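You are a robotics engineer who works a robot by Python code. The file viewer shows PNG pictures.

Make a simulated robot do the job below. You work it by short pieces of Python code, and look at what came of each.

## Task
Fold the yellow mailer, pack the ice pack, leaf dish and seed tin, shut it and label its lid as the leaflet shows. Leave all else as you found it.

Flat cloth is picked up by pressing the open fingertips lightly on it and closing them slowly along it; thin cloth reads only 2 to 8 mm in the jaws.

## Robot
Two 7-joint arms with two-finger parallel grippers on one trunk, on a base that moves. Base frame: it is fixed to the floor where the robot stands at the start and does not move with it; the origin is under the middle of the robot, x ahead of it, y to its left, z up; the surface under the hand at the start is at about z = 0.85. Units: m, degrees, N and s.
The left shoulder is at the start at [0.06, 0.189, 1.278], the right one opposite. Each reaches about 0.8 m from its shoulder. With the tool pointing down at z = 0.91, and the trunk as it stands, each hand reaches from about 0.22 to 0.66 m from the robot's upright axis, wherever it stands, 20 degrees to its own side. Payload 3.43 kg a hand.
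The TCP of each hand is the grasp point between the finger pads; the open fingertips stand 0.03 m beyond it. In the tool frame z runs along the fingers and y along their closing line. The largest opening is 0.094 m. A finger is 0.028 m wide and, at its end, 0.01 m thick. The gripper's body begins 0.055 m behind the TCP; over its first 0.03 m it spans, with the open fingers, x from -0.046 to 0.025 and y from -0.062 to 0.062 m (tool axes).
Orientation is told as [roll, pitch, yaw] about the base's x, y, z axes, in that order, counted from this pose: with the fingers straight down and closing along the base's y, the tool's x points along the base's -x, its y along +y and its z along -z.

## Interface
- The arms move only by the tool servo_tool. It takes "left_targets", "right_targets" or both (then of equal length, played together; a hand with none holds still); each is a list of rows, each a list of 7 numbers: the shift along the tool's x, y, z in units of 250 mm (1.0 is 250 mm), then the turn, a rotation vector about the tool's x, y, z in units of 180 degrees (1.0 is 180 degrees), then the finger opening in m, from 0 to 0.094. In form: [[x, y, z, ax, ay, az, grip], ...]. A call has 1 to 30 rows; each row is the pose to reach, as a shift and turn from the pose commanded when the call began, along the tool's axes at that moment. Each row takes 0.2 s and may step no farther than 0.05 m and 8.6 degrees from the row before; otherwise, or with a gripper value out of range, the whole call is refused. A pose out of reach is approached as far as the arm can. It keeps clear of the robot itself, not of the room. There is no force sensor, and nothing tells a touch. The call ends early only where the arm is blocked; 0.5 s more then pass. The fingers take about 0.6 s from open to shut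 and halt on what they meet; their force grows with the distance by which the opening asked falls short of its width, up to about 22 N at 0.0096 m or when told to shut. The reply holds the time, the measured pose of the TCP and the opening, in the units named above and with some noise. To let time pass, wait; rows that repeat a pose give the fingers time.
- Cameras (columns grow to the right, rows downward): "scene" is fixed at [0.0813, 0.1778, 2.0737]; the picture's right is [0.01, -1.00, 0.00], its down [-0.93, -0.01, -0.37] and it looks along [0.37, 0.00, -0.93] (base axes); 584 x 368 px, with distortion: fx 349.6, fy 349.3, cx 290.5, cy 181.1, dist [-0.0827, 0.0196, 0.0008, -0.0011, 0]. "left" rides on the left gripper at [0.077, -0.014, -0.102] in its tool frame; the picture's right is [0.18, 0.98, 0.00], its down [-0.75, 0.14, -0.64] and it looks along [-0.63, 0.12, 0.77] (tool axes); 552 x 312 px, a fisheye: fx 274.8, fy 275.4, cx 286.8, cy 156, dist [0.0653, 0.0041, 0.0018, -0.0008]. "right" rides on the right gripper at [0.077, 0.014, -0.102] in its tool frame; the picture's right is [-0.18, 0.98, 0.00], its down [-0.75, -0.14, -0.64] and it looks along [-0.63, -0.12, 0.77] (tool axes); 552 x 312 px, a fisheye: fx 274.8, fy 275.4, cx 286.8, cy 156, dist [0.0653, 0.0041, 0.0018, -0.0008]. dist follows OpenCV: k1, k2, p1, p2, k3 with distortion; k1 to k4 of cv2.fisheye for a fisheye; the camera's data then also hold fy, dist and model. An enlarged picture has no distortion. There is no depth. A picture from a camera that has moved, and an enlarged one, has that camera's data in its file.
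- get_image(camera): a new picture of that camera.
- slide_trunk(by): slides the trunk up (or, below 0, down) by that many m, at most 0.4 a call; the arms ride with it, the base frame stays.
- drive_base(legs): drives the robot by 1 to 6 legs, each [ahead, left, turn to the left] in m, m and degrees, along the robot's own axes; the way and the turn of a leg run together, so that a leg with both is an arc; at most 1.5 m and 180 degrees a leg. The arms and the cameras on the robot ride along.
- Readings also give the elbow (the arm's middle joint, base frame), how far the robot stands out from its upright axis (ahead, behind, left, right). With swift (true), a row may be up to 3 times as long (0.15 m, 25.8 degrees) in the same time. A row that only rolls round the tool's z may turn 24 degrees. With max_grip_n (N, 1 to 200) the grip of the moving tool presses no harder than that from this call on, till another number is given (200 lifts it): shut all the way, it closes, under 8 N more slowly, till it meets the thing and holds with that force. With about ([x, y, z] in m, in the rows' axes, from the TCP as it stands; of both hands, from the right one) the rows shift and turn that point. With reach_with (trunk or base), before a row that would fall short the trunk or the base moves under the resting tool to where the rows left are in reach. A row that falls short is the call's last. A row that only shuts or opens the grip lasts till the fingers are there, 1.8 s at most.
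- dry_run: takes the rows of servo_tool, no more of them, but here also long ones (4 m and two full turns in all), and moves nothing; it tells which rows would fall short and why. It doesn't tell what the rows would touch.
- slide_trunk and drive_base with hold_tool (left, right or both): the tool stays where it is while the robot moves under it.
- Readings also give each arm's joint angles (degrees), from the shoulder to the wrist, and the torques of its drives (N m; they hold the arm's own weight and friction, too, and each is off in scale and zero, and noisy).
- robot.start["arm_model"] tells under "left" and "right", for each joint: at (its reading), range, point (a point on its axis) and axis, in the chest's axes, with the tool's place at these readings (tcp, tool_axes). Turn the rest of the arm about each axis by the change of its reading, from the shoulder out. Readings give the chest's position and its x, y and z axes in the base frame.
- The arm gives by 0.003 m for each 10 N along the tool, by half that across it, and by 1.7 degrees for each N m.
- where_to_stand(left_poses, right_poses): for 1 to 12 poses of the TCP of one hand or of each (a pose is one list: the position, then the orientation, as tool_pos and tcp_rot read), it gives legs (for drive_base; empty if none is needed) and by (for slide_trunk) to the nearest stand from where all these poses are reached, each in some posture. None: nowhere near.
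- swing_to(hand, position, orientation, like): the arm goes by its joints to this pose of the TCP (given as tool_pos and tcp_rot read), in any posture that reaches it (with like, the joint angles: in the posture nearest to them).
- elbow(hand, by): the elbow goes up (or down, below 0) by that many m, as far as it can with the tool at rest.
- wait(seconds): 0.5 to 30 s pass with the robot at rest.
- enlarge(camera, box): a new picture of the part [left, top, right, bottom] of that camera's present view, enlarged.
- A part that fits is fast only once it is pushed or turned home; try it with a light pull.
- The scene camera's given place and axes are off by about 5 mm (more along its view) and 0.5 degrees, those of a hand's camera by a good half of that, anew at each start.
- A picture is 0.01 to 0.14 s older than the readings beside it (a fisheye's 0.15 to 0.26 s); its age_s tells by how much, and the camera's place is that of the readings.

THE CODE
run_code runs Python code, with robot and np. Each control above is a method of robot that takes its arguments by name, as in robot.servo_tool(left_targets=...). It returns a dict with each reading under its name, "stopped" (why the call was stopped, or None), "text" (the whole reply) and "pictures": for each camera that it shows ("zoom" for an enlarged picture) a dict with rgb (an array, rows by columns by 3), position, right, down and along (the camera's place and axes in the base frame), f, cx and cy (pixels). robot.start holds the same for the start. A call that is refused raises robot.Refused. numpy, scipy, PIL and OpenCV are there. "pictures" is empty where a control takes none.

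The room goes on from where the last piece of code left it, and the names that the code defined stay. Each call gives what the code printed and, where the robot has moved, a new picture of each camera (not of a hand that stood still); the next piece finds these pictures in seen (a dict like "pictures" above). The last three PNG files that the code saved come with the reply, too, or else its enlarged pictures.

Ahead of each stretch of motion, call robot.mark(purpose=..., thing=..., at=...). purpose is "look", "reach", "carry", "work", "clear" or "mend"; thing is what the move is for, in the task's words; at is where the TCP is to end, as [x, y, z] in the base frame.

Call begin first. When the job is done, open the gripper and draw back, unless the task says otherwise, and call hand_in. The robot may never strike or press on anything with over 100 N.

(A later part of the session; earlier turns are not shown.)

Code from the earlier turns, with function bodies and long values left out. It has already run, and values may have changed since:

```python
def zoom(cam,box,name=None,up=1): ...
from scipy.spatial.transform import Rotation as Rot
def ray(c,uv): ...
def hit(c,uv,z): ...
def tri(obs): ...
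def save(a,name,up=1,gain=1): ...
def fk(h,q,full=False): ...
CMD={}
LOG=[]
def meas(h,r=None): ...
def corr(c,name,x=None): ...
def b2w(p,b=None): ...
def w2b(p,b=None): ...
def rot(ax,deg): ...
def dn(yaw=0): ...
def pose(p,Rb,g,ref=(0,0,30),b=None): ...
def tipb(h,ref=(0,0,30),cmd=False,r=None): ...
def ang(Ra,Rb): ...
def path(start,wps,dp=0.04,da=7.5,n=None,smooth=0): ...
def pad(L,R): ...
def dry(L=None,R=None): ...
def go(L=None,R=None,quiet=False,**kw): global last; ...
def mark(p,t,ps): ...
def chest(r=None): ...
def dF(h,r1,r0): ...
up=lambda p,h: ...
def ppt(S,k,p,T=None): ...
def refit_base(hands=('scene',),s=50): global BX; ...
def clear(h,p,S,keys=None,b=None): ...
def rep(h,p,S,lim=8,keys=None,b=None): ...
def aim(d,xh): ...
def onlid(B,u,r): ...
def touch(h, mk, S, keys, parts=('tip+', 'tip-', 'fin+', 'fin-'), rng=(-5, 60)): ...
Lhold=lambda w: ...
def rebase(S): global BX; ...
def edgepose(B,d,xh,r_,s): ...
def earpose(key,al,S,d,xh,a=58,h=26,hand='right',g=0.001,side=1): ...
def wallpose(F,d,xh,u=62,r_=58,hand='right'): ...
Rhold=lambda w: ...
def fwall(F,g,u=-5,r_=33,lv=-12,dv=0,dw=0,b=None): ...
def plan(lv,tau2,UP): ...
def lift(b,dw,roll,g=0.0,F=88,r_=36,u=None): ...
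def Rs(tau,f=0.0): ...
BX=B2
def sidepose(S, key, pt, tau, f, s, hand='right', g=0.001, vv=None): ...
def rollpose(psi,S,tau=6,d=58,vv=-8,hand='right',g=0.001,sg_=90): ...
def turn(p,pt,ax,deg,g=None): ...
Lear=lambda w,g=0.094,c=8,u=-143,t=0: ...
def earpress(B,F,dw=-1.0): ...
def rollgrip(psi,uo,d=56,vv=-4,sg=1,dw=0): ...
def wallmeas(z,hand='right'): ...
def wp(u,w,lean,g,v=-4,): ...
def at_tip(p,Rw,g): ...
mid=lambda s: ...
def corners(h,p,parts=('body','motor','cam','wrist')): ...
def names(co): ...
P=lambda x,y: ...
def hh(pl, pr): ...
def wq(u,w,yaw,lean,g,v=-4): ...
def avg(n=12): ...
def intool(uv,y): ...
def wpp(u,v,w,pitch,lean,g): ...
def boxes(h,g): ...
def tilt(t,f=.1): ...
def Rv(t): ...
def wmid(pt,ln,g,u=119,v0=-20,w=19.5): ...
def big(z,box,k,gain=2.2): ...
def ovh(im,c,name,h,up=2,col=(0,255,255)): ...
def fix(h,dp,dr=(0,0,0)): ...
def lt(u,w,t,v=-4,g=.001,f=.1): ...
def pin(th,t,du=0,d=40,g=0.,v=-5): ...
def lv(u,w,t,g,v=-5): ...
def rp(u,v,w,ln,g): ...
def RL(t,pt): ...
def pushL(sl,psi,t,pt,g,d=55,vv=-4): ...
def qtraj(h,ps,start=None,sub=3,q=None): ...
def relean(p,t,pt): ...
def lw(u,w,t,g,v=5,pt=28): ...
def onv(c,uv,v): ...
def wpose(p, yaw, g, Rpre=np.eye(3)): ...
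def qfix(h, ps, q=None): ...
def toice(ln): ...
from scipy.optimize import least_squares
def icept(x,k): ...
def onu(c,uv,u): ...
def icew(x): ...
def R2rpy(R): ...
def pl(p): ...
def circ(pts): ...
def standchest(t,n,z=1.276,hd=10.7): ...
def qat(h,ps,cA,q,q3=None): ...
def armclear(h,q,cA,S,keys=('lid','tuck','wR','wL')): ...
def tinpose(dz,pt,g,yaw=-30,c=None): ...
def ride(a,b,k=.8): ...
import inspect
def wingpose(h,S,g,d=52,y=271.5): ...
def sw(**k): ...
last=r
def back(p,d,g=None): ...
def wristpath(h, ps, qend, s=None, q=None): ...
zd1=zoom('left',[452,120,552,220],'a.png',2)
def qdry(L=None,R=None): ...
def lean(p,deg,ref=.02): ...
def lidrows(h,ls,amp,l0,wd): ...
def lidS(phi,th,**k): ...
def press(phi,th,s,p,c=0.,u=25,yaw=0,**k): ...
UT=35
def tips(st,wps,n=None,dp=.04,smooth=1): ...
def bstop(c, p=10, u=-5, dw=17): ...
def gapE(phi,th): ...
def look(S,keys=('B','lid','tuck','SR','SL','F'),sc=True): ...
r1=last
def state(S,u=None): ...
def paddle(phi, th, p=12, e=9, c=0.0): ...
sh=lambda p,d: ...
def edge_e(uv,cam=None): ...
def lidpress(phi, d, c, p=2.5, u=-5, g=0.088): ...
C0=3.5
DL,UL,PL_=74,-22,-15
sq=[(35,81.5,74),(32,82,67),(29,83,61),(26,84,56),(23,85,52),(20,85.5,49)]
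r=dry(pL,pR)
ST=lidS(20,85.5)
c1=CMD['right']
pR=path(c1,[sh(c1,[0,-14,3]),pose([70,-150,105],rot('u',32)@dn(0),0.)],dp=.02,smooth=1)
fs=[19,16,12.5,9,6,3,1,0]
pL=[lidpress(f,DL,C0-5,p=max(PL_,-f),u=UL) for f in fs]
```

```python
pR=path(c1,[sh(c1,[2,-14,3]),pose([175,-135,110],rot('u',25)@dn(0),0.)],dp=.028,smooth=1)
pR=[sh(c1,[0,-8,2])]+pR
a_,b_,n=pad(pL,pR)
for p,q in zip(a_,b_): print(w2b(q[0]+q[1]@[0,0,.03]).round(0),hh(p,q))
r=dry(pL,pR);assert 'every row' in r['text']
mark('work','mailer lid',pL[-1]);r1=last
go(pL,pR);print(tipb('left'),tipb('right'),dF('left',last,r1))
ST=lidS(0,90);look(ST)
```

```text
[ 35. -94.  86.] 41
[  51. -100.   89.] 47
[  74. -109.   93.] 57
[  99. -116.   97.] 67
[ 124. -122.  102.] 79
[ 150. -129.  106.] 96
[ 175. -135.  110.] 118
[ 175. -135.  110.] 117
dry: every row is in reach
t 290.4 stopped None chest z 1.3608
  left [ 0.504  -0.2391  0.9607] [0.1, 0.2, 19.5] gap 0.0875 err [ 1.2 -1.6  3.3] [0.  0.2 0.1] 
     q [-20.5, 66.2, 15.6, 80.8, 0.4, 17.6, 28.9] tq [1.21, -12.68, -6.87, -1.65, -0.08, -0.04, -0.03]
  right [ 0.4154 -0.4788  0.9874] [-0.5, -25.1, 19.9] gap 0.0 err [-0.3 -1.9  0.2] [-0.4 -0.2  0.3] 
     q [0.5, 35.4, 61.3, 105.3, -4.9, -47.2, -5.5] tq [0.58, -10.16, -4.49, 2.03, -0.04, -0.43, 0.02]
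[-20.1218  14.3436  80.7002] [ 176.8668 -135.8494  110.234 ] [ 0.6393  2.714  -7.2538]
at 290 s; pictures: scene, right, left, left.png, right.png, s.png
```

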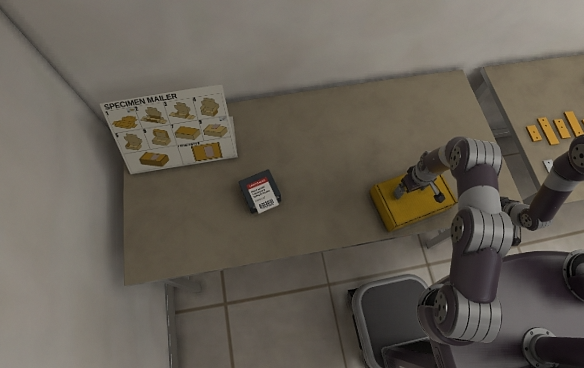

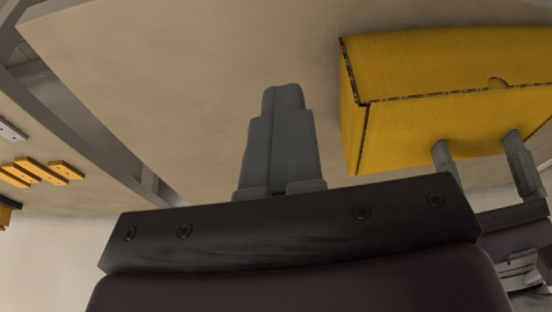

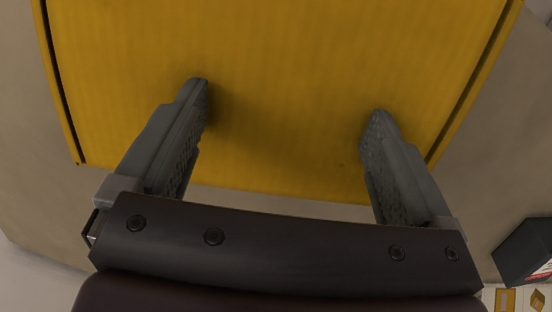

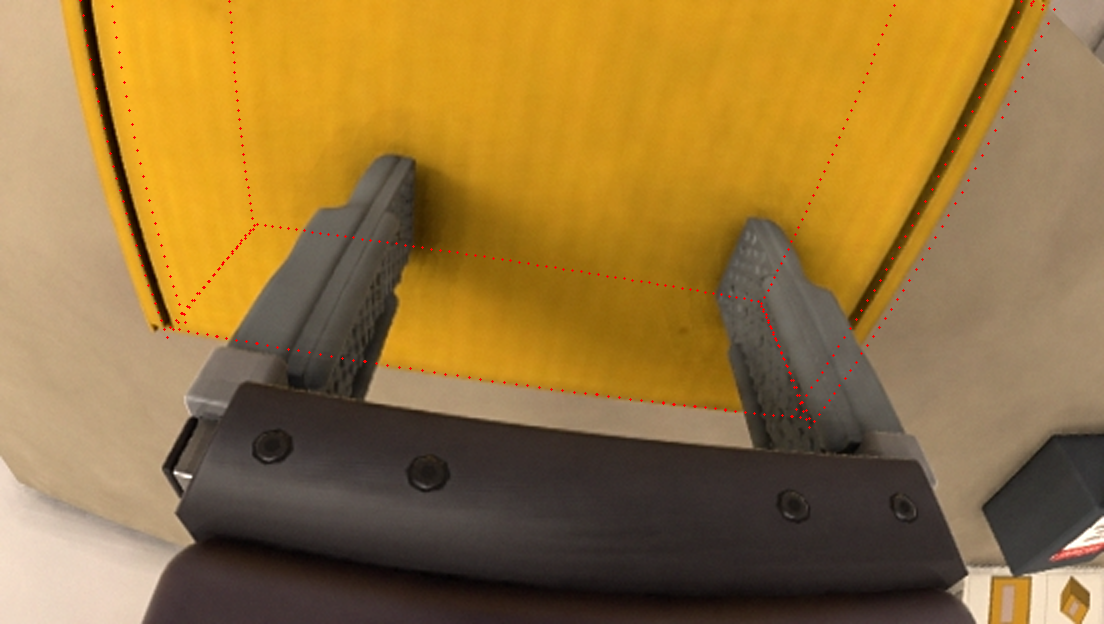

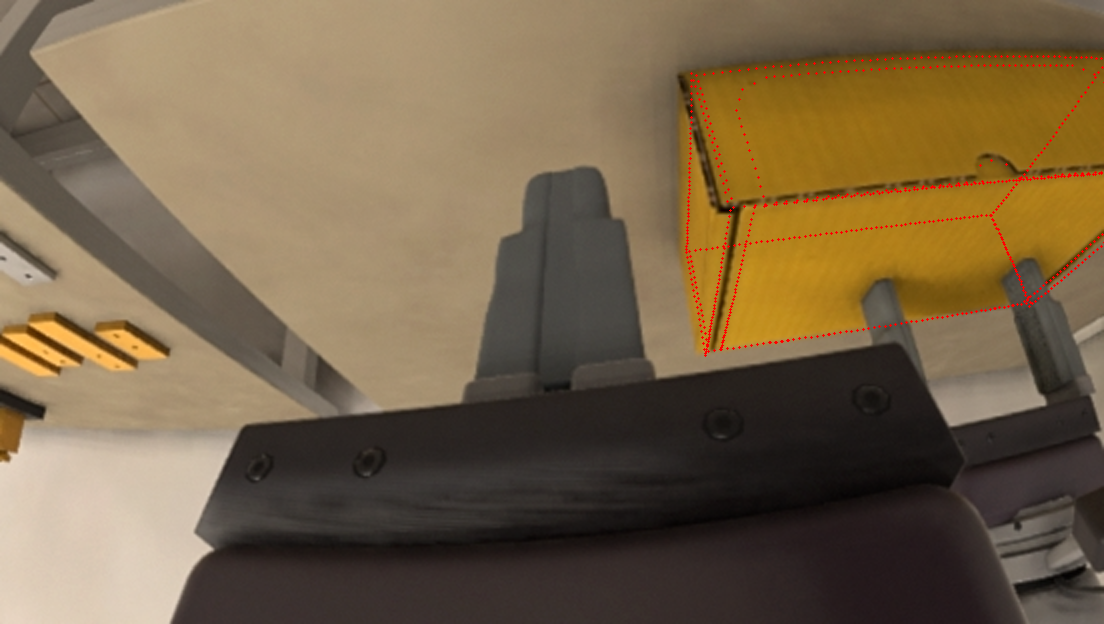

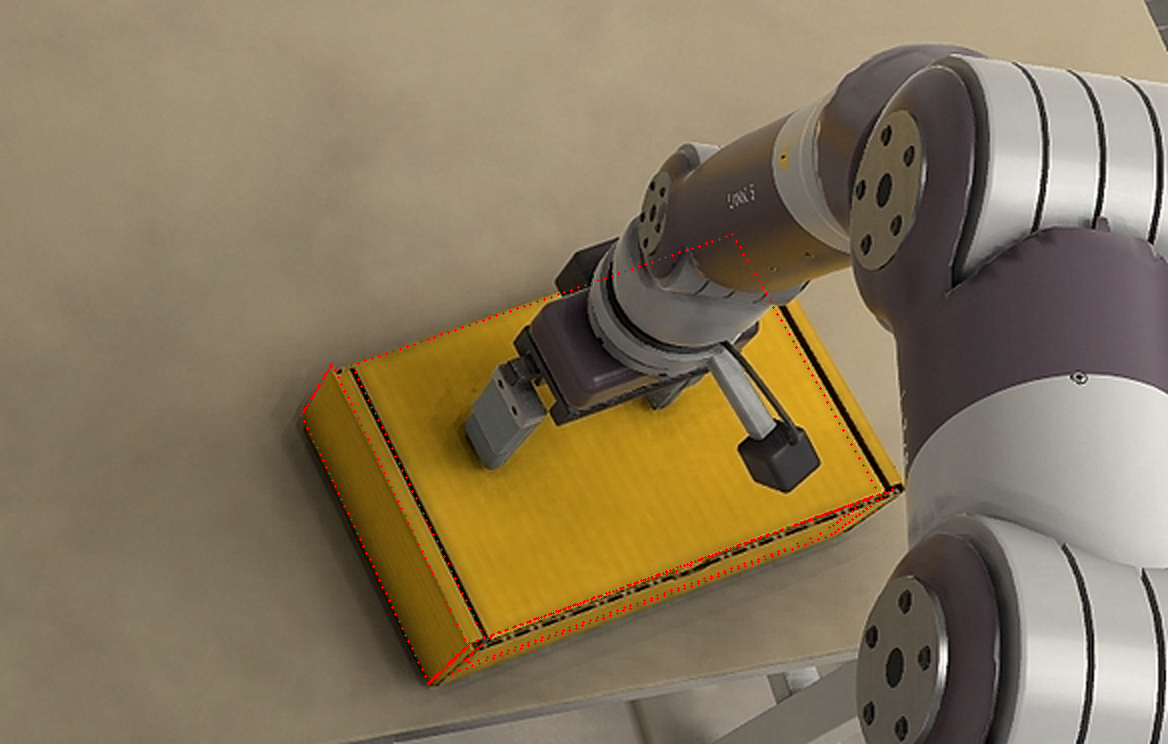

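```python
z1=zoom('right',[335,70,405,140],'a.png',2)
z2=zoom('right',[470,60,540,120],'b.png',2)
zsd=zoom('scene',[230,160,295,225],'c.png',2)
```

```text
at 290 s; pictures: a.png, b.png, c.png
```

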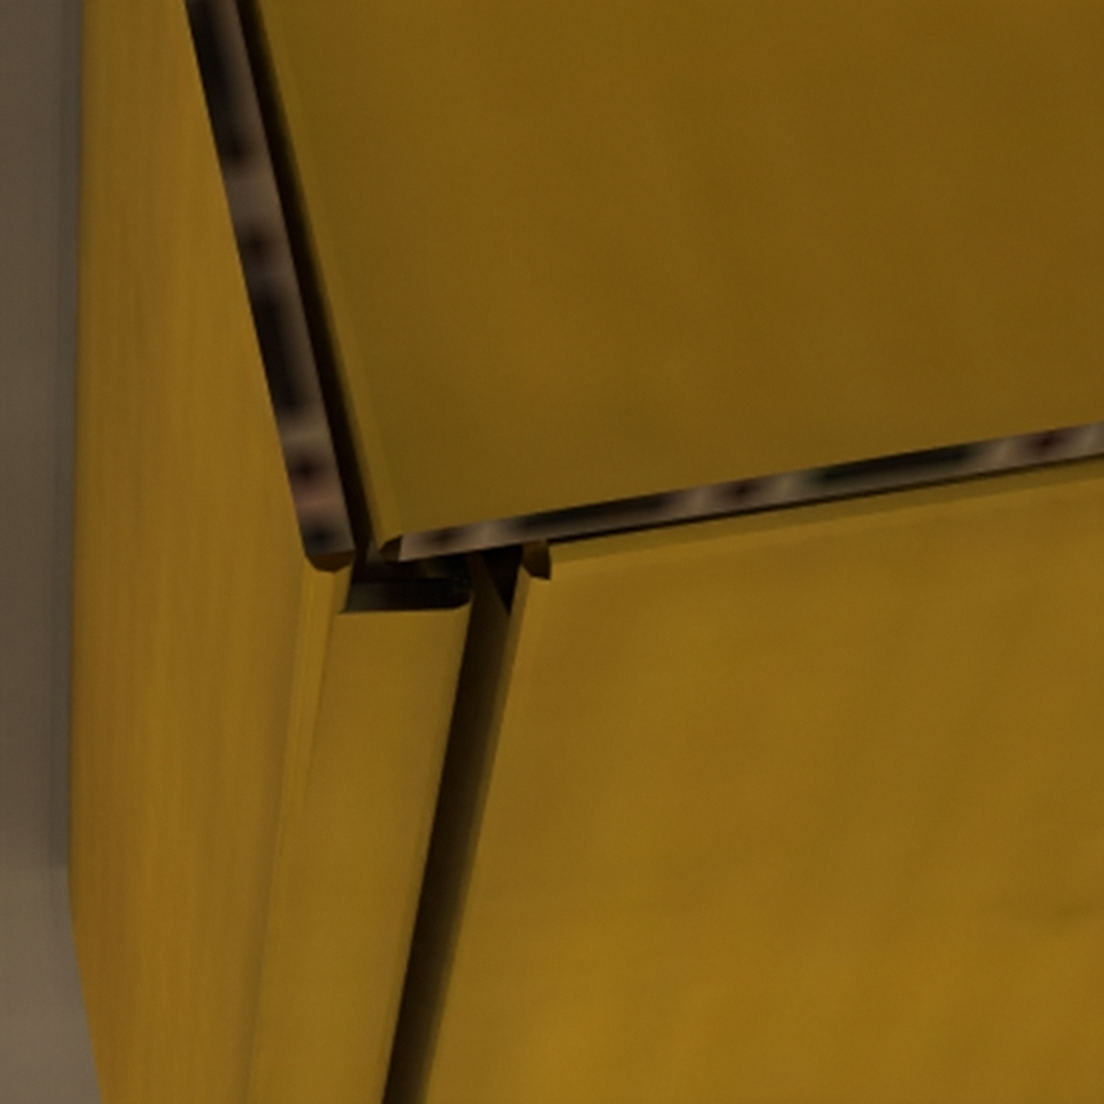

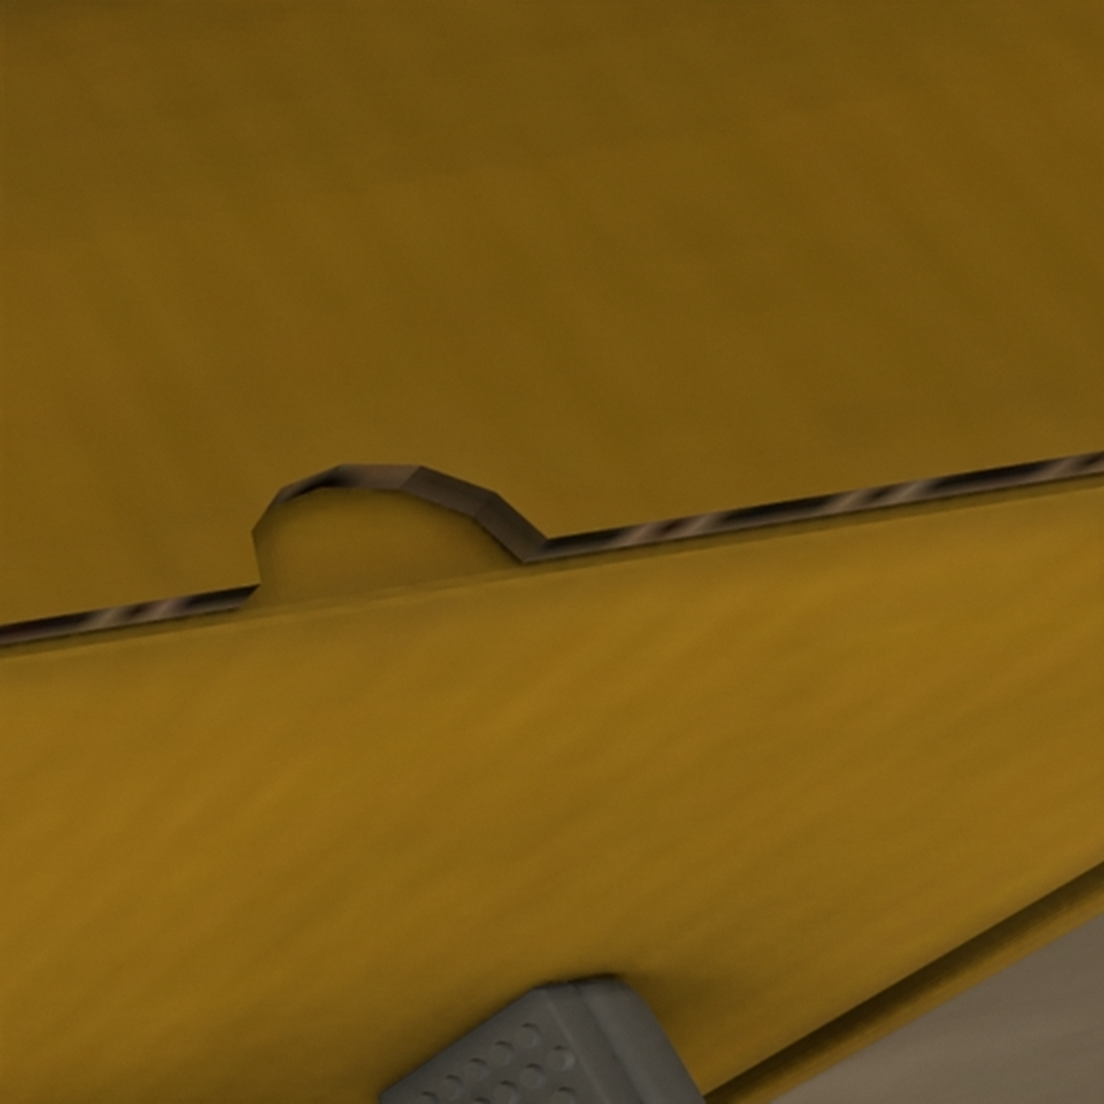

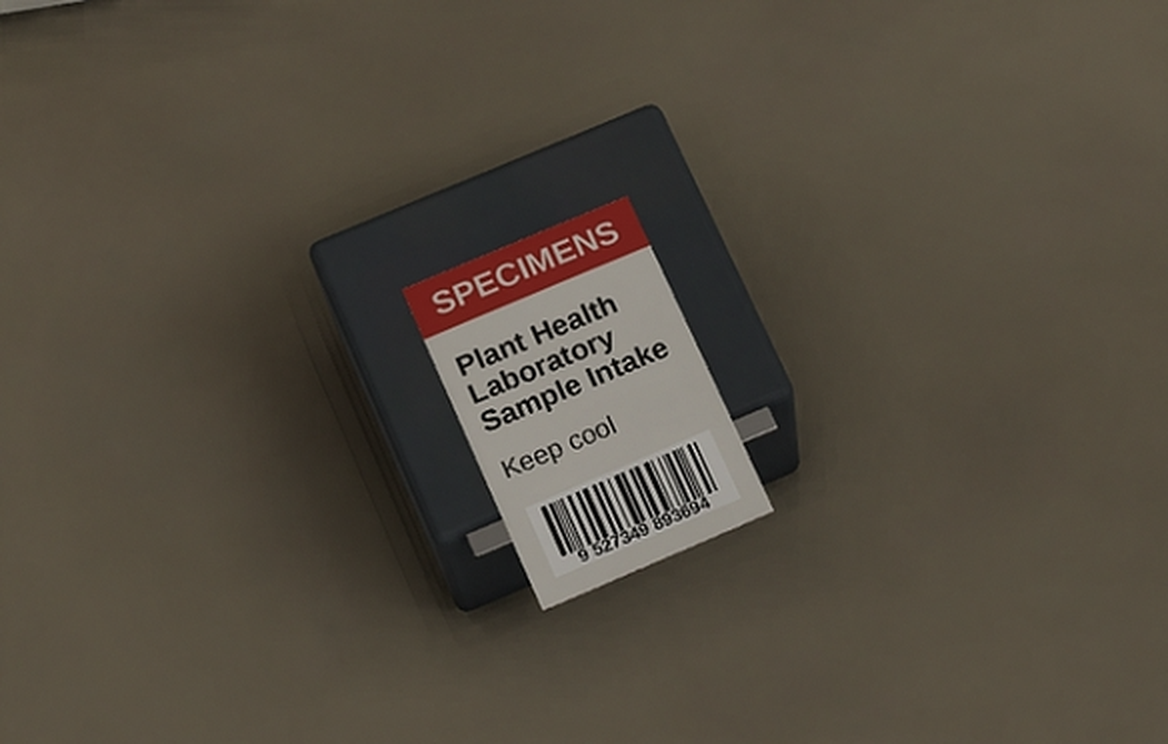

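```python
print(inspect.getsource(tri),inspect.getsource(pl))
cs=corr(zsd,'scene');cl=corr(zd1,'left')
def tri2(obs):
    A=np.zeros((3,3));b=np.zeros(3);rs=[ray(c,uv) for c,uv in obs]
    for o,d in rs: M=np.eye(3)-np.outer(d,d);A+=M;b+=M@o
    x=np.linalg.solve(A,b);return x,[round(np.linalg.norm(np.cross(x-o,d))*1000,1) for o,d in rs]
for n,a,b in[('FR',(774,512),(783,344)),('BR',(628,196),(399,771)),('BL',(402,289),(716,784)),('bar RF',(777,429),(635,441))]:
    x,e=tri2([(cs,P(*a)),(cl,P(*b))]);print(n,x.round(4),e)
LC=np.array([hit(cs,P(*q),.927) for q in[(774,512),(542,611),(402,289),(628,196)]]);print(LC.round(4),[round(np.linalg.norm(LC[i]-LC[(i+1)%4])*1000,1) for i in range(4)])
LF=LC[:2].mean(0);d=LC[2:].mean(0)-LF;LH=np.degrees(np.arctan2(d[1],d[0]));print(LF,LH)
bar=np.array([hit(cs,P(*q),.926) for q in[(777,429),(475,558)]]);print('overhang',((bar-LF)@d/np.linalg.norm(d)*1000).round(1))
def flat(tip,hd,pitch,g):
    # level hand: fingers along heading hd, dipping by pitch; closing line upright; camera to the right
    h,p=np.radians(hd),np.radians(pitch);z=np.array([np.cos(h)*np.cos(p),np.sin(h)*np.cos(p),-np.sin(p)]);x=np.array([np.sin(h),-np.cos(h),0]);R=np.c_[x,np.cross(z,x),z]
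    return (np.asarray(tip,float)-R@[0,0,.03],R,g)
dv=d/np.linalg.norm(d)
gD=flat(LF+dv*.016,LH,0,.03);preD=back(gD,60);outD=up(back(gD,110),.03)
plB=flat(b2w(np.array([19.7,-41,94.])),BX['a'],9,0.);plB2=back(plB,40)
pr=pose([20,45,80],rot('v',15)@rot('u',15)@dn(60),0.)
print(BX)
r=robot.where_to_stand(left_poses=[pl(p) for p in(gD,preD,outD,plB,plB2)],right_poses=[pl(pr)]);print(r['text'])
```

```text
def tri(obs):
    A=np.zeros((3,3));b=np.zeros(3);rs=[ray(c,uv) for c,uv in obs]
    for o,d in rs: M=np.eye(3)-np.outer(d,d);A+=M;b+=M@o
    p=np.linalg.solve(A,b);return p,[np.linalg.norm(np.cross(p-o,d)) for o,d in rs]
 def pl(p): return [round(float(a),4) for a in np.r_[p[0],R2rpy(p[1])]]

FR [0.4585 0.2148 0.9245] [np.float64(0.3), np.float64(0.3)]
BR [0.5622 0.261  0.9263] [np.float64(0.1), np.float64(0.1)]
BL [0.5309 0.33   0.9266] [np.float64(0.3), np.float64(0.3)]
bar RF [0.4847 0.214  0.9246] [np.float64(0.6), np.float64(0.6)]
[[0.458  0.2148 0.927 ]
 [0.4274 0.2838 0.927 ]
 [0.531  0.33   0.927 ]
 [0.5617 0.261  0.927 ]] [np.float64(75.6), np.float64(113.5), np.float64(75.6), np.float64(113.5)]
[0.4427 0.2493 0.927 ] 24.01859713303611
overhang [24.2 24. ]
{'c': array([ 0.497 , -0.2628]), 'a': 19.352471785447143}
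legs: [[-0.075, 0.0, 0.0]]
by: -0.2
at 290 s; pictures: scene
```

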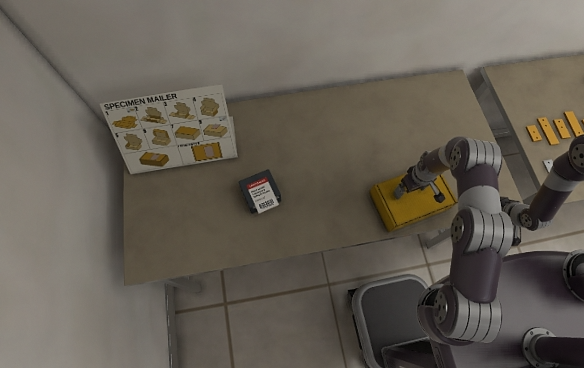

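```python
x,y,hd=last['robot x, y, heading'];hv=np.array([np.cos(np.radians(hd)),np.sin(np.radians(hd)),0]);lv=np.array([-hv[1],hv[0],0])
mid=flat([.36,.02,.99],22,4,0)
seq=[gD,preD,outD,mid,plB2,plB]
prs=[pose([20,v,80],rot('u',25)@dn(0),0.) for v in(-45,45)]+[pose([20,45,80],rot('v',12)@rot('u',20)@dn(70),0.)]
for bk,lf,z,dh in((.12,0,1.2,0),(.18,0,1.2,0),(.18,0,1.28,0),(.22,0,1.2,0),(.2,.08,1.24,0),(.18,0,1.22,9)):
    cA=(np.array([x,y,z])-hv*bk+lv*lf,Rot.from_euler('z',hd+dh,degrees=True).as_matrix())
    print('back',bk,'left',lf,z,dh)
    print(qat('left',seq,cA,[40,60,30,70,-30,-60,90],q3=30).round(0))
    print(qat('right',prs,cA,[-10,60,30,60,0,10,0],q3=20).round(0))
```

```text
back 0.12 left 0 1.2 0
[[  41.   77.   30.   47.  -30.  -67.  103.    0.]
 [  45.   72.   30.   65.  -32.  -79.   97.    0.]
 [  49.   64.   30.   82.  -36.  -87.   92.    0.]
 [  24.   56.   30.  118.  -13. -109.   85.    0.]
 [ -50.   57.   30.   96.   58.  -83.   93.    0.]
 [ -44.   59.   30.   90.   53.  -80.   89.    0.]]
[[-24.  40.  20.  95. -80.   7.  94.   0.]
 [-21.  51.  20.  68. -18.  18.  28.   0.]
 [-16.  52.  20.  64.  22.  24. -79.   0.]]
back 0.18 left 0 1.2 0
[[ 36.  88.  30.  19. -30. -51. 110.   0.]
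 [ 39.  76.  30.  50. -28. -69. 101.   0.]
 [ 43.  66.  30.  71. -30. -79.  96.   0.]
 [ 19.  54.  30. 108.  -8. -97.  88.   0.]
 [-42.  58.  30.  87.  52. -78.  86.   0.]
 [-38.  61.  30.  79.  48. -74.  82.   0.]]
[[-21.  46.  20.  79. -26.  12.  37.   0.]
 [-19.  62.  20.  42.  -8.  32.  17.   0.]
 [-14.  65.  20.  34.  14.  41. -72.   0.]]
back 0.18 left 0 1.28 0
[[ 36. 115.   8.  10. -31. -44. 113.  11.]
 [ 39.  98.  30.  20. -30. -61. 106.   0.]
 [ 43.  82.  30.  53. -30. -77.  97.   0.]
 [ 19.  69.  30.  94.  -8. -99.  88.   0.]
 [-42.  74.  30.  72.  52. -78.  87.   0.]
 [-38.  76.  30.  64.  48. -74.  82.   0.]]
[[-21.  58.  20.  73. -50.   7.  61.   0.]
 [-19.  74.  20.  32.  -9.  29.  18.   0.]
 [-14.  79.  20.  21.  15.  39. -72.   0.]]
back 0.22 left 0 1.2 0
[[ 34. 103.  16.   6. -33. -38. 117.   5.]
 [ 36.  81.  30.  35. -27. -60. 104.   0.]
 [ 39.  69.  30.  61. -27. -72.  99.   0.]
 [ 16.  54.  30. 100.  -5. -89.  90.   0.]
 [-38.  60.  30.  79.  49. -73.  81.   0.]
 [-34.  63.  30.  70.  46. -69.  78.   0.]]
[[-19.  52.  20.  66. -14.  19.  23.   0.]
 [-18.  81.  16.   6.  -5.  52.  11.   1.]
 [-13.  85.   9.   9.  12.  55. -68.   5.]]
back 0.2 left 0.08 1.24 0
[[ 27.  93.  30.  20. -17. -53. 100.   0.]
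 [ 29.  82.  30.  50. -17. -73.  95.   0.]
 [ 31.  72.  30.  72. -18. -84.  92.   0.]
 [  1.  61.  30. 100.  10. -98.  92.   0.]
 [-49.  71.  30.  59.  61. -71.  72.   0.]
 [-44.  75.  30.  50.  59. -66.  68.   0.]]
[[-11.  52.  20.  77.  -9.   6.  10.   0.]
 [-10.  67.  20.  39.  -2.  29.   3.   0.]
 [ -6.  74.  20.  24.  18.  44. -82.   0.]]
back 0.18 left 0 1.22 9
[[ 25. 105.  16.   5. -31. -40. 115.   5.]
 [ 27.  84.  30.  35. -26. -62. 103.   0.]
 [ 30.  72.  30.  61. -27. -75.  98.   0.]
 [  7.  57.  30.  99.  -4. -93.  89.   0.]
 [-49.  64.  30.  76.  50. -74.  82.   0.]
 [-45.  67.  30.  67.  47. -70.  78.   0.]]
[[-12.  45.  20.  87. -60.   6.  71.   0.]
 [-10.  58.  20.  56. -12.  22.  20.   0.]
 [ -5.  60.  20.  51.  19.  30. -78.   0.]]
at 290 s; pictures: none, as the robot has not moved
```

```python
c0=CMD['left'];pL=[up(c0,.006),sh(c0,[-6,0,24]),sh(c0,[-22,0,45])]
pL=[(p[0],p[1],g) for p,g in zip(pL,(.088,.085,.078))]
mark('clear','mailer lid',pL[-1]);go(L=pL)
z3=zoom('right',[335,70,405,140],'a.png',2)
c=robot.get_image(camera='left')['pictures']['left'];save(c['rgb'],'b.png',2,1.4)
```

```text
t 292.4 stopped None chest z 1.3606
  left [ 0.4959 -0.2163  1.0031] [-0.1, 0.3, 19.5] gap 0.078 err [0.4 0.4 0.7] [-0.2  0.2  0.1] 
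     q [-17.5, 57.4, 16.8, 88.3, 0.3, 17.6, 26.0] tq [0.73, -14.89, -8.58, -2.57, -0.02, -0.06, -0.03]
at 292 s; pictures: scene, left, a.png, b.png
```

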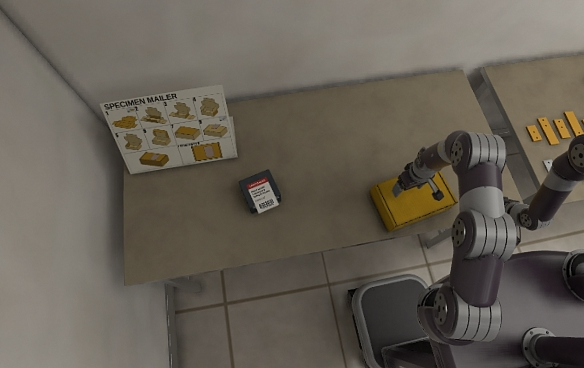

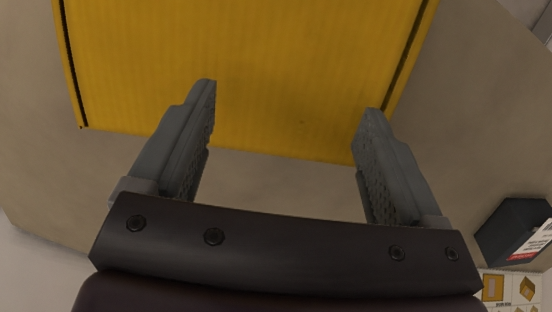

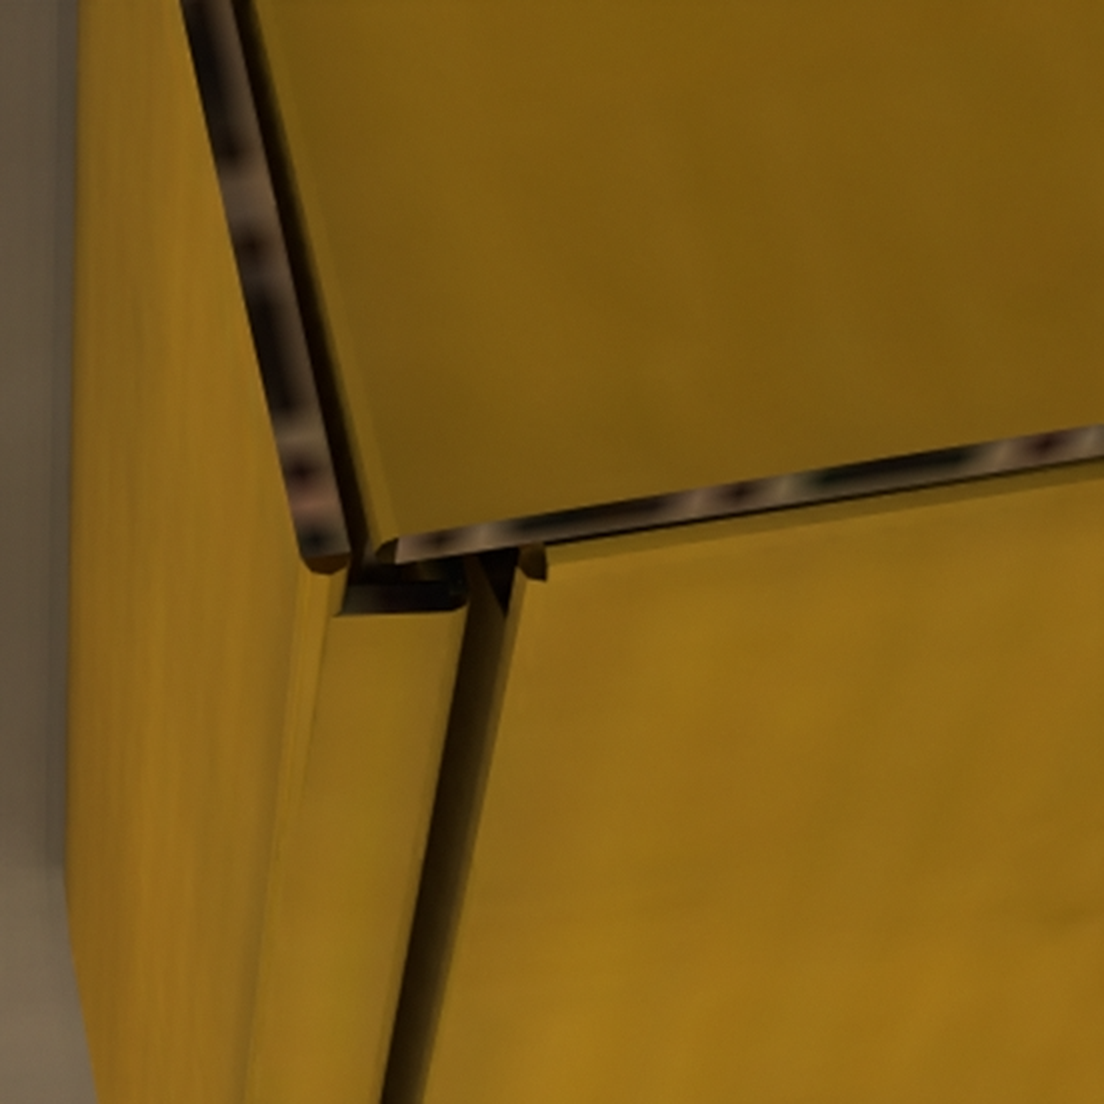

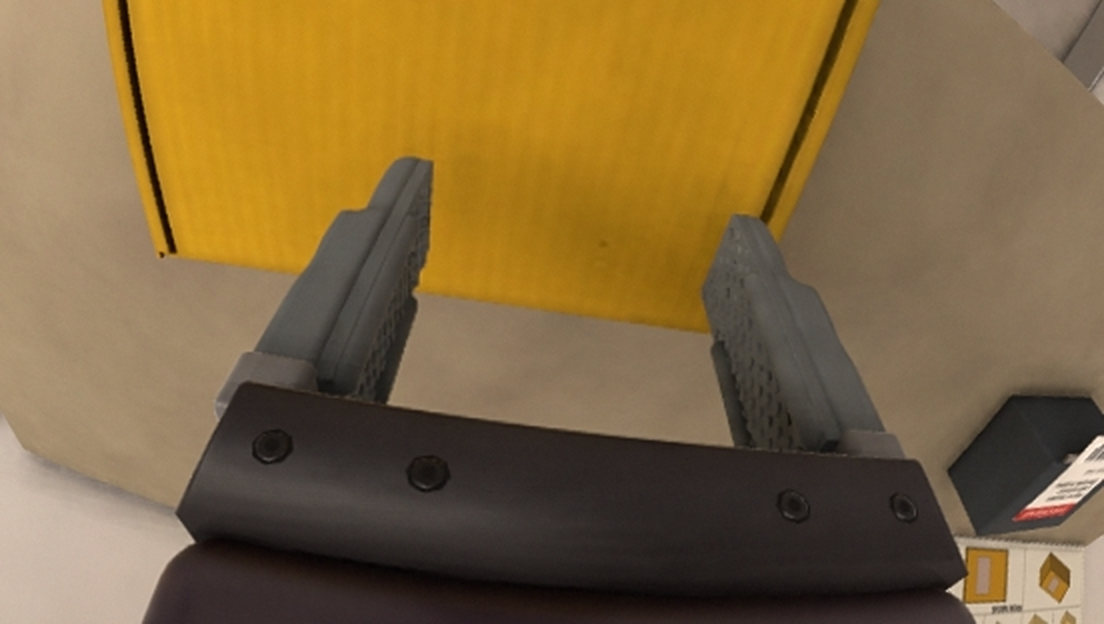

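```python
BK,DZ=.15,.17;off=hv*BK+[0,0,DZ]
gD=flat(np.r_[LF[:2],.926]+dv*.016,LH,0,.032);preD=back(gD,62)
tL=(preD[0]+off,preD[1],.034)
sR=pose([175,-10,150],rot('u',10)@dn(75),0.);tR=(sR[0]+off,sR[1],0.)
qL=qfix('left',[tL],q=[40,70,30,60,-30,-70,100])[0];qR=qfix('right',[tR],q=[0,50,30,60,0,30,-70])[0];print(qL.round(0),qR.round(0))
n=19
tp=tips(CMD['left'],[wpose([.50,-.12,1.04],0,.06),wpose([.53,.10,1.09],0,.04),tL],n=n)
def wristpath2(h,ps,qend,s=None):
    c,A=chest();q=np.array(last[h+'_joint angles'],float);q0=q.copy();out=[];Q=[]
    for i,p in enumerate(ps):
        t=(i+1)/len(ps) if s is None else s[i];w=q0+(np.array(qend)-q0)*t;tip=p[0]+p[1]@[0,0,.03]
        def f(x):
            P_,R_=fk(h,np.r_[x[0],x[1],w[2],x[2],w[4:]])[:2];return (A@(P_+R_@[0,0,.03])+c-tip)*1000
        x=least_squares(f,q[[0,1,3]]).x;q=np.r_[x[0],x[1],w[2],x[2],w[4:]];R=A@fk(h,q)[1];out.append((tip-R@[0,0,.03],R,p[2]));Q.append(q)
    return out,np.array(Q)
pL,QL=wristpath2('left',tp,qL);pL[-1]=tL
tpR=tips(CMD['right'],[tR],n=n);pR,QR=wristpath2('right',tpR,qR);pR[-1]=tR
print(QL.round(0)[::3]);print(QR.round(0)[::3])
print(max(ang(a[1],b[1]) for a,b in zip([CMD['left']]+pL,pL)),max(np.linalg.norm(a[0]-b[0]) for a,b in zip([CMD['left']]+pL,pL)),max(ang(a[1],b[1]) for a,b in zip([CMD['right']]+pR,pR)))
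for a,b in zip(pL,pR): print(a[0].round(3),rep('left',a,ST,40,keys=['lid','SL','F']),'|',w2b(b[0]).round(0),rep('right',b,ST,30,keys=['lid','SR','F']))
r=dry(pL,pR)
```

```text
[ 43.  72.  30.  62. -30. -75.  98.] [ -3.  39.  30.  52.   1.  49. -81.]
[[-15.  54.  17.  93.  -1.  13.  30.]
 [ -5.  43.  20. 105.  -6.  -2.  41.]
 [  6.  40.  22. 110. -11. -17.  53.]
 [ 17.  40.  24. 109. -16. -31.  64.]
 [ 27.  44.  26. 104. -21. -46.  76.]
 [ 36.  54.  28.  91. -26. -61.  87.]
 [ 43.  72.  30.  62. -30. -75.  98.]]
[[ -1.  33.  60. 105.  -4. -42.  -9.]
 [ -2.  26.  55. 104.  -4. -27. -21.]
 [ -3.  23.  50.  99.  -3. -12. -33.]
 [ -3.  23.  45.  91.  -2.   4. -45.]
 [ -3.  26.  40.  81.  -1.  19. -57.]
 [ -3.  31.  35.  68.   0.  34. -69.]
 [ -3.  39.  30.  52.   1.  49. -81.]]
8.796012991376633 0.02660141556453133 5.290285824090502
[ 0.495 -0.195  1.018]  | [ 176. -133.  148.] 
[ 0.494 -0.173  1.033]  | [ 177. -118.  160.] 
[ 0.493 -0.152  1.048]  | [ 178. -104.  171.] 
[ 0.493 -0.13   1.061]  | [179. -89. 182.] 
[ 0.493 -0.106  1.071]  | [180. -74. 193.] 
[ 0.495 -0.081  1.077]  | [181. -59. 204.] 
[ 0.496 -0.056  1.082]  | [182. -45. 216.] 
[ 0.498 -0.031  1.087]  | [184. -30. 227.] 
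[ 0.5   -0.006  1.092]  | [185. -15. 238.] 
[0.502 0.018 1.096]  | [186.  -0. 249.] 
[0.503 0.043 1.1  ]  | [187.  15. 260.] 
[0.505 0.068 1.105]  | [188.  30. 272.] 
[0.507 0.093 1.107]  | [189.  45. 283.] 
[0.509 0.118 1.107]  | [191.  59. 294.] 
[0.511 0.143 1.106]  | [192.  74. 305.] 
[0.513 0.169 1.104]  | [193.  89. 316.] 
[0.516 0.194 1.102]  | [195. 104. 327.] 
[0.518 0.22  1.1  ]  | [196. 119. 338.] 
[0.521 0.246 1.096]  | [197. 133. 350.] 
dry: every row is in reach
at 292 s; pictures: scene
```

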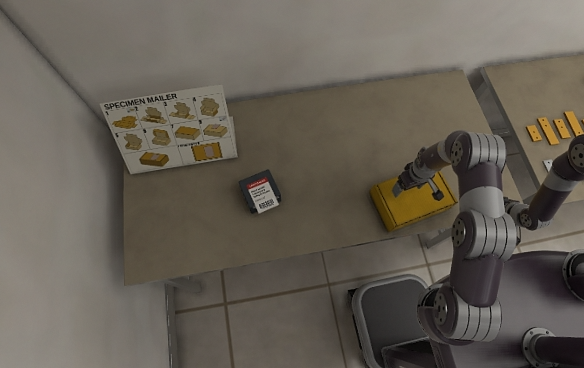

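```python
n=21
tp=tips(CMD['left'],[wpose([.50,-.12,1.04],0,.06),wpose([.53,.10,1.09],0,.04),tL],n=n)
pL,QL=wristpath2('left',tp,qL);pL[-1]=tL
tpR=tips(CMD['right'],[tR],n=n);pR,QR=wristpath2('right',tpR,qR);pR[-1]=tR
print(max(ang(a[1],b[1]) for a,b in zip([CMD['left']]+pL,pL)))
r=dry(pL,pR);assert 'every row' in r['text']
mark('reach','label',gD);go(pL,pR)
for cam in('left','right','scene'):
    c=robot.get_image(camera=cam)['pictures'][cam];globals()['c_'+cam]=c;save(c['rgb'],cam+'.png',2,1.3)
```

```text
8.035100268927609
dry: right hand would fall short: row 13, 14, 15, 16 (row 13: the arm can't take that pose from this posture; short by 0.017 m and 3.0 degrees; another posture of the arm reaches the last pose; with reach_with the robot looks for a place from which the rows are in reach)
Traceback (most recent call last):
  File "code251", line 6, in <module>
    r=dry(pL,pR);assert 'every row' in r['text']
                        ^^^^^^^^^^^^^^^^^^^^^^^^
AssertionError
at 292 s; pictures: scene
```

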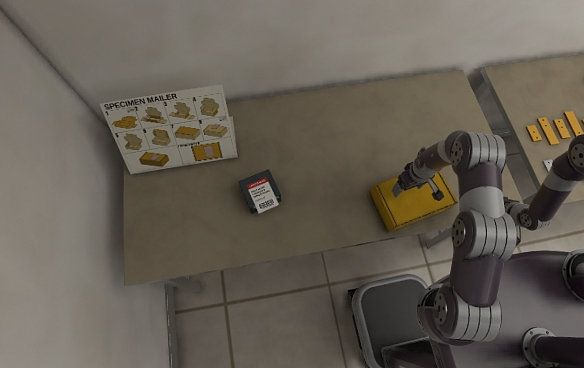

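```python
ok=None
for m in(19,17,16,18,15,14):
    tpR=tips(CMD['right'],[tR],n=m);pR,QR=wristpath2('right',tpR,qR);pR[-1]=tR
    t=qdry(pL,pR);print(m,t[:60])
    if 'every row' in t and ok is None: ok=pR
pR=ok;assert pR
mark('reach','label',gD);go(pL,pR)
for cam in('left','right','scene'):
    c=robot.get_image(camera=cam)['pictures'][cam];globals()['c_'+cam]=c;save(c['rgb'],cam+'.png',2,1.3)
```

```text
19 every row is in reach
17 every row is in reach
16 every row is in reach
18 every row is in reach
15 every row is in reach
14 right hand would fall short: row 9, 10, 11, 12 (row 9: the a
t 298.8 stopped None chest z 1.3629
  left [0.5219 0.2465 1.0985] [-89.9, -0.2, 114.1] gap 0.0338 err [1.3 0.  2.5] [0.1 0.2 0.1] 
     q [42.7, 73.8, 24.1, 66.8, -30.0, -76.8, 97.4] tq [0.33, -16.1, -8.93, -3.39, 0.12, -1.21, 0.03]
  right [ 0.6869 -0.4044  1.2014] [-10.0, -2.3, 94.5] gap 0.0 err [-1.1  0.5  1.9] [-0.2 -0.4 -0.1] 
     q [-3.0, 47.9, 6.1, 71.9, 1.1, 43.6, -81.4] tq [0.57, -18.15, -8.98, -2.01, -0.01, -0.21, 0.01]
at 299 s; pictures: scene, right, left, left.png, right.png, scene.png
```

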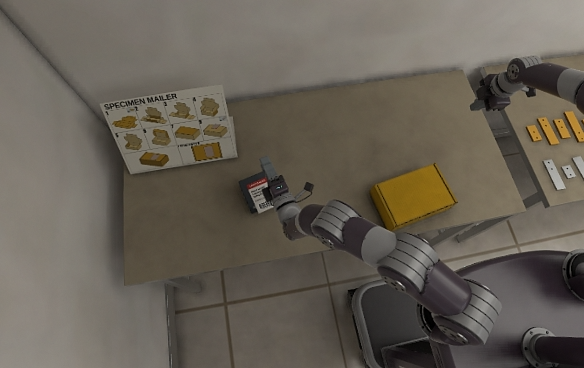

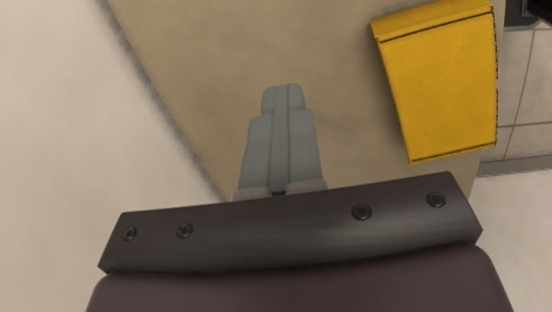

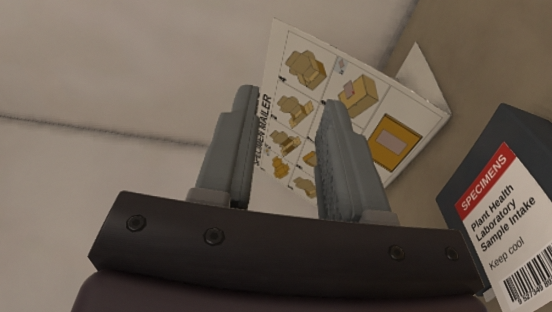

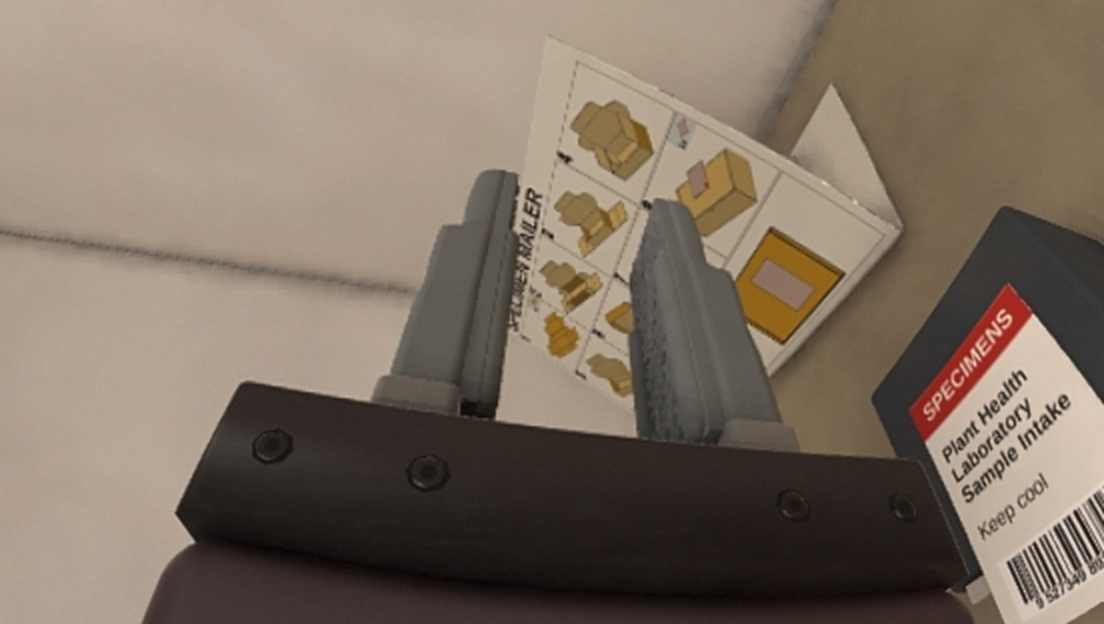

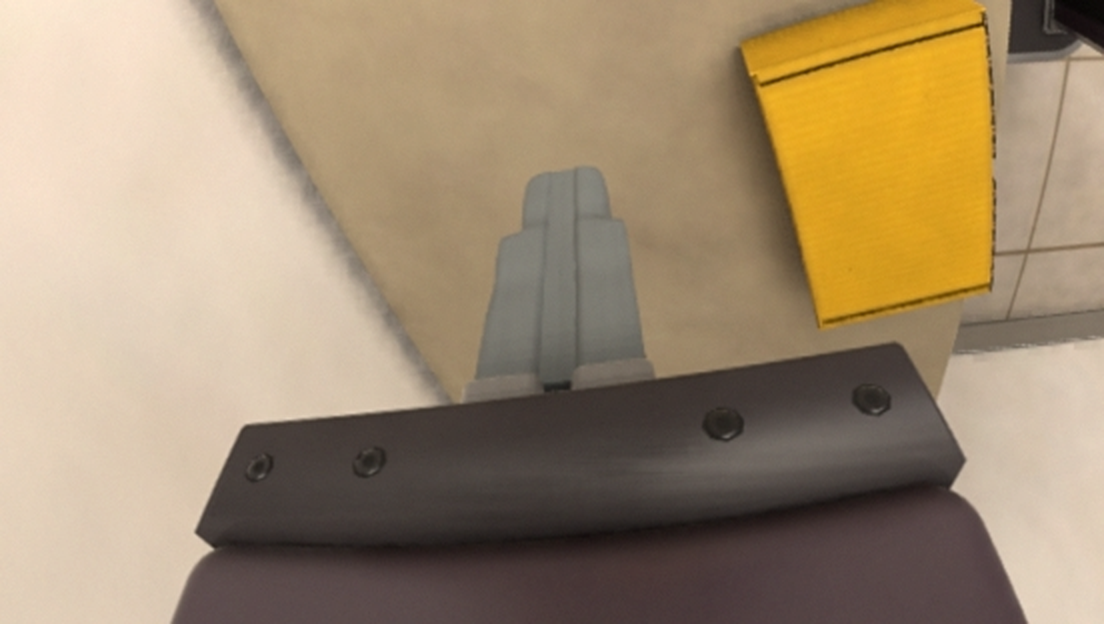

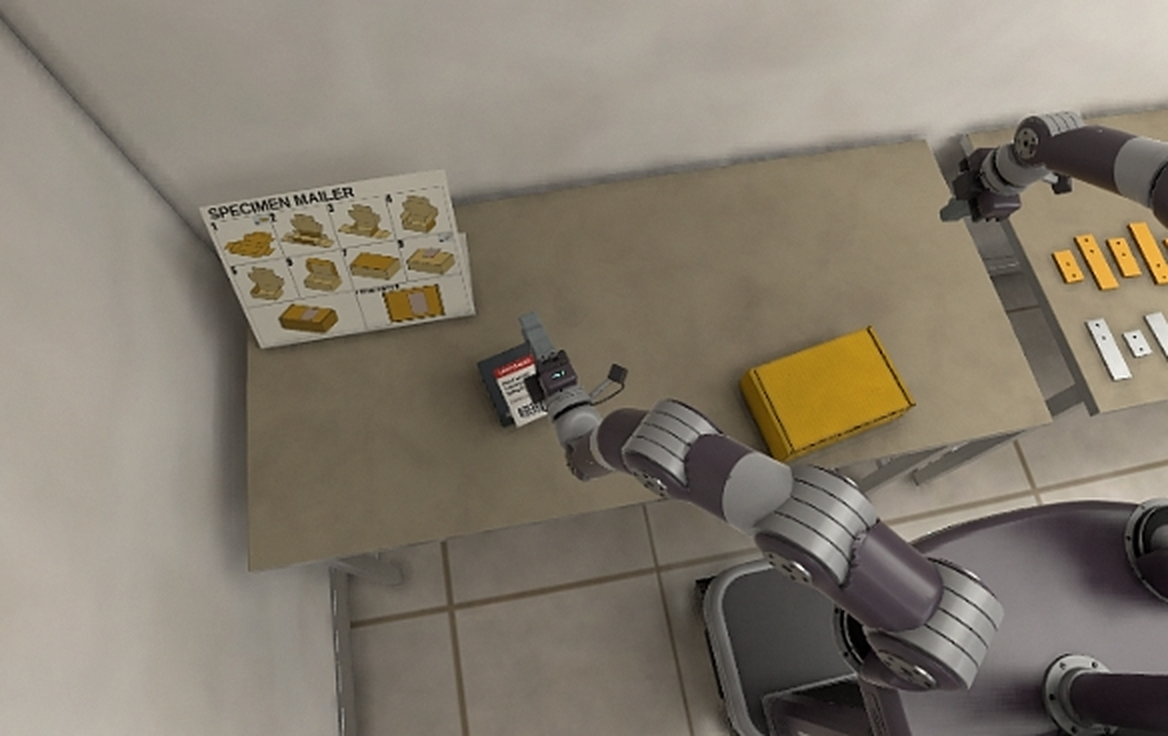

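```python
zf2=zoom('left',[325,45,435,185]);save(np.rot90(zf2['rgb'],-1),'a.png',2,1.6)
zd2=zoom('left',[430,120,552,312])
mark('reach','label',preD)
old=last;r=robot.drive_base(legs=[[-BK,0,0]]);last=r;LOG.append(r);print(r['stopped'],r['robot x, y, heading']);ride(old,last,k=.5)
tipL=meas('left')[0]+meas('left')[1]@[0,0,.03];print('tip before label edge',round((LF-tipL)@dv*1000,1),'side',round(np.cross(dv,tipL-LF)[2]*1000,1))
c=robot.get_image(camera='scene')['pictures']['scene'];save(c['rgb'],'b.png',2,1.3)
```

```text
None [-0.0888, -0.3883, 10.9]
left [2.7 1.2 1.4]
right [3.1 1.6 2.5]
tip before label edge 46.2 side 4.5
at 301 s; pictures: scene, right, left, a.png, b.png
```

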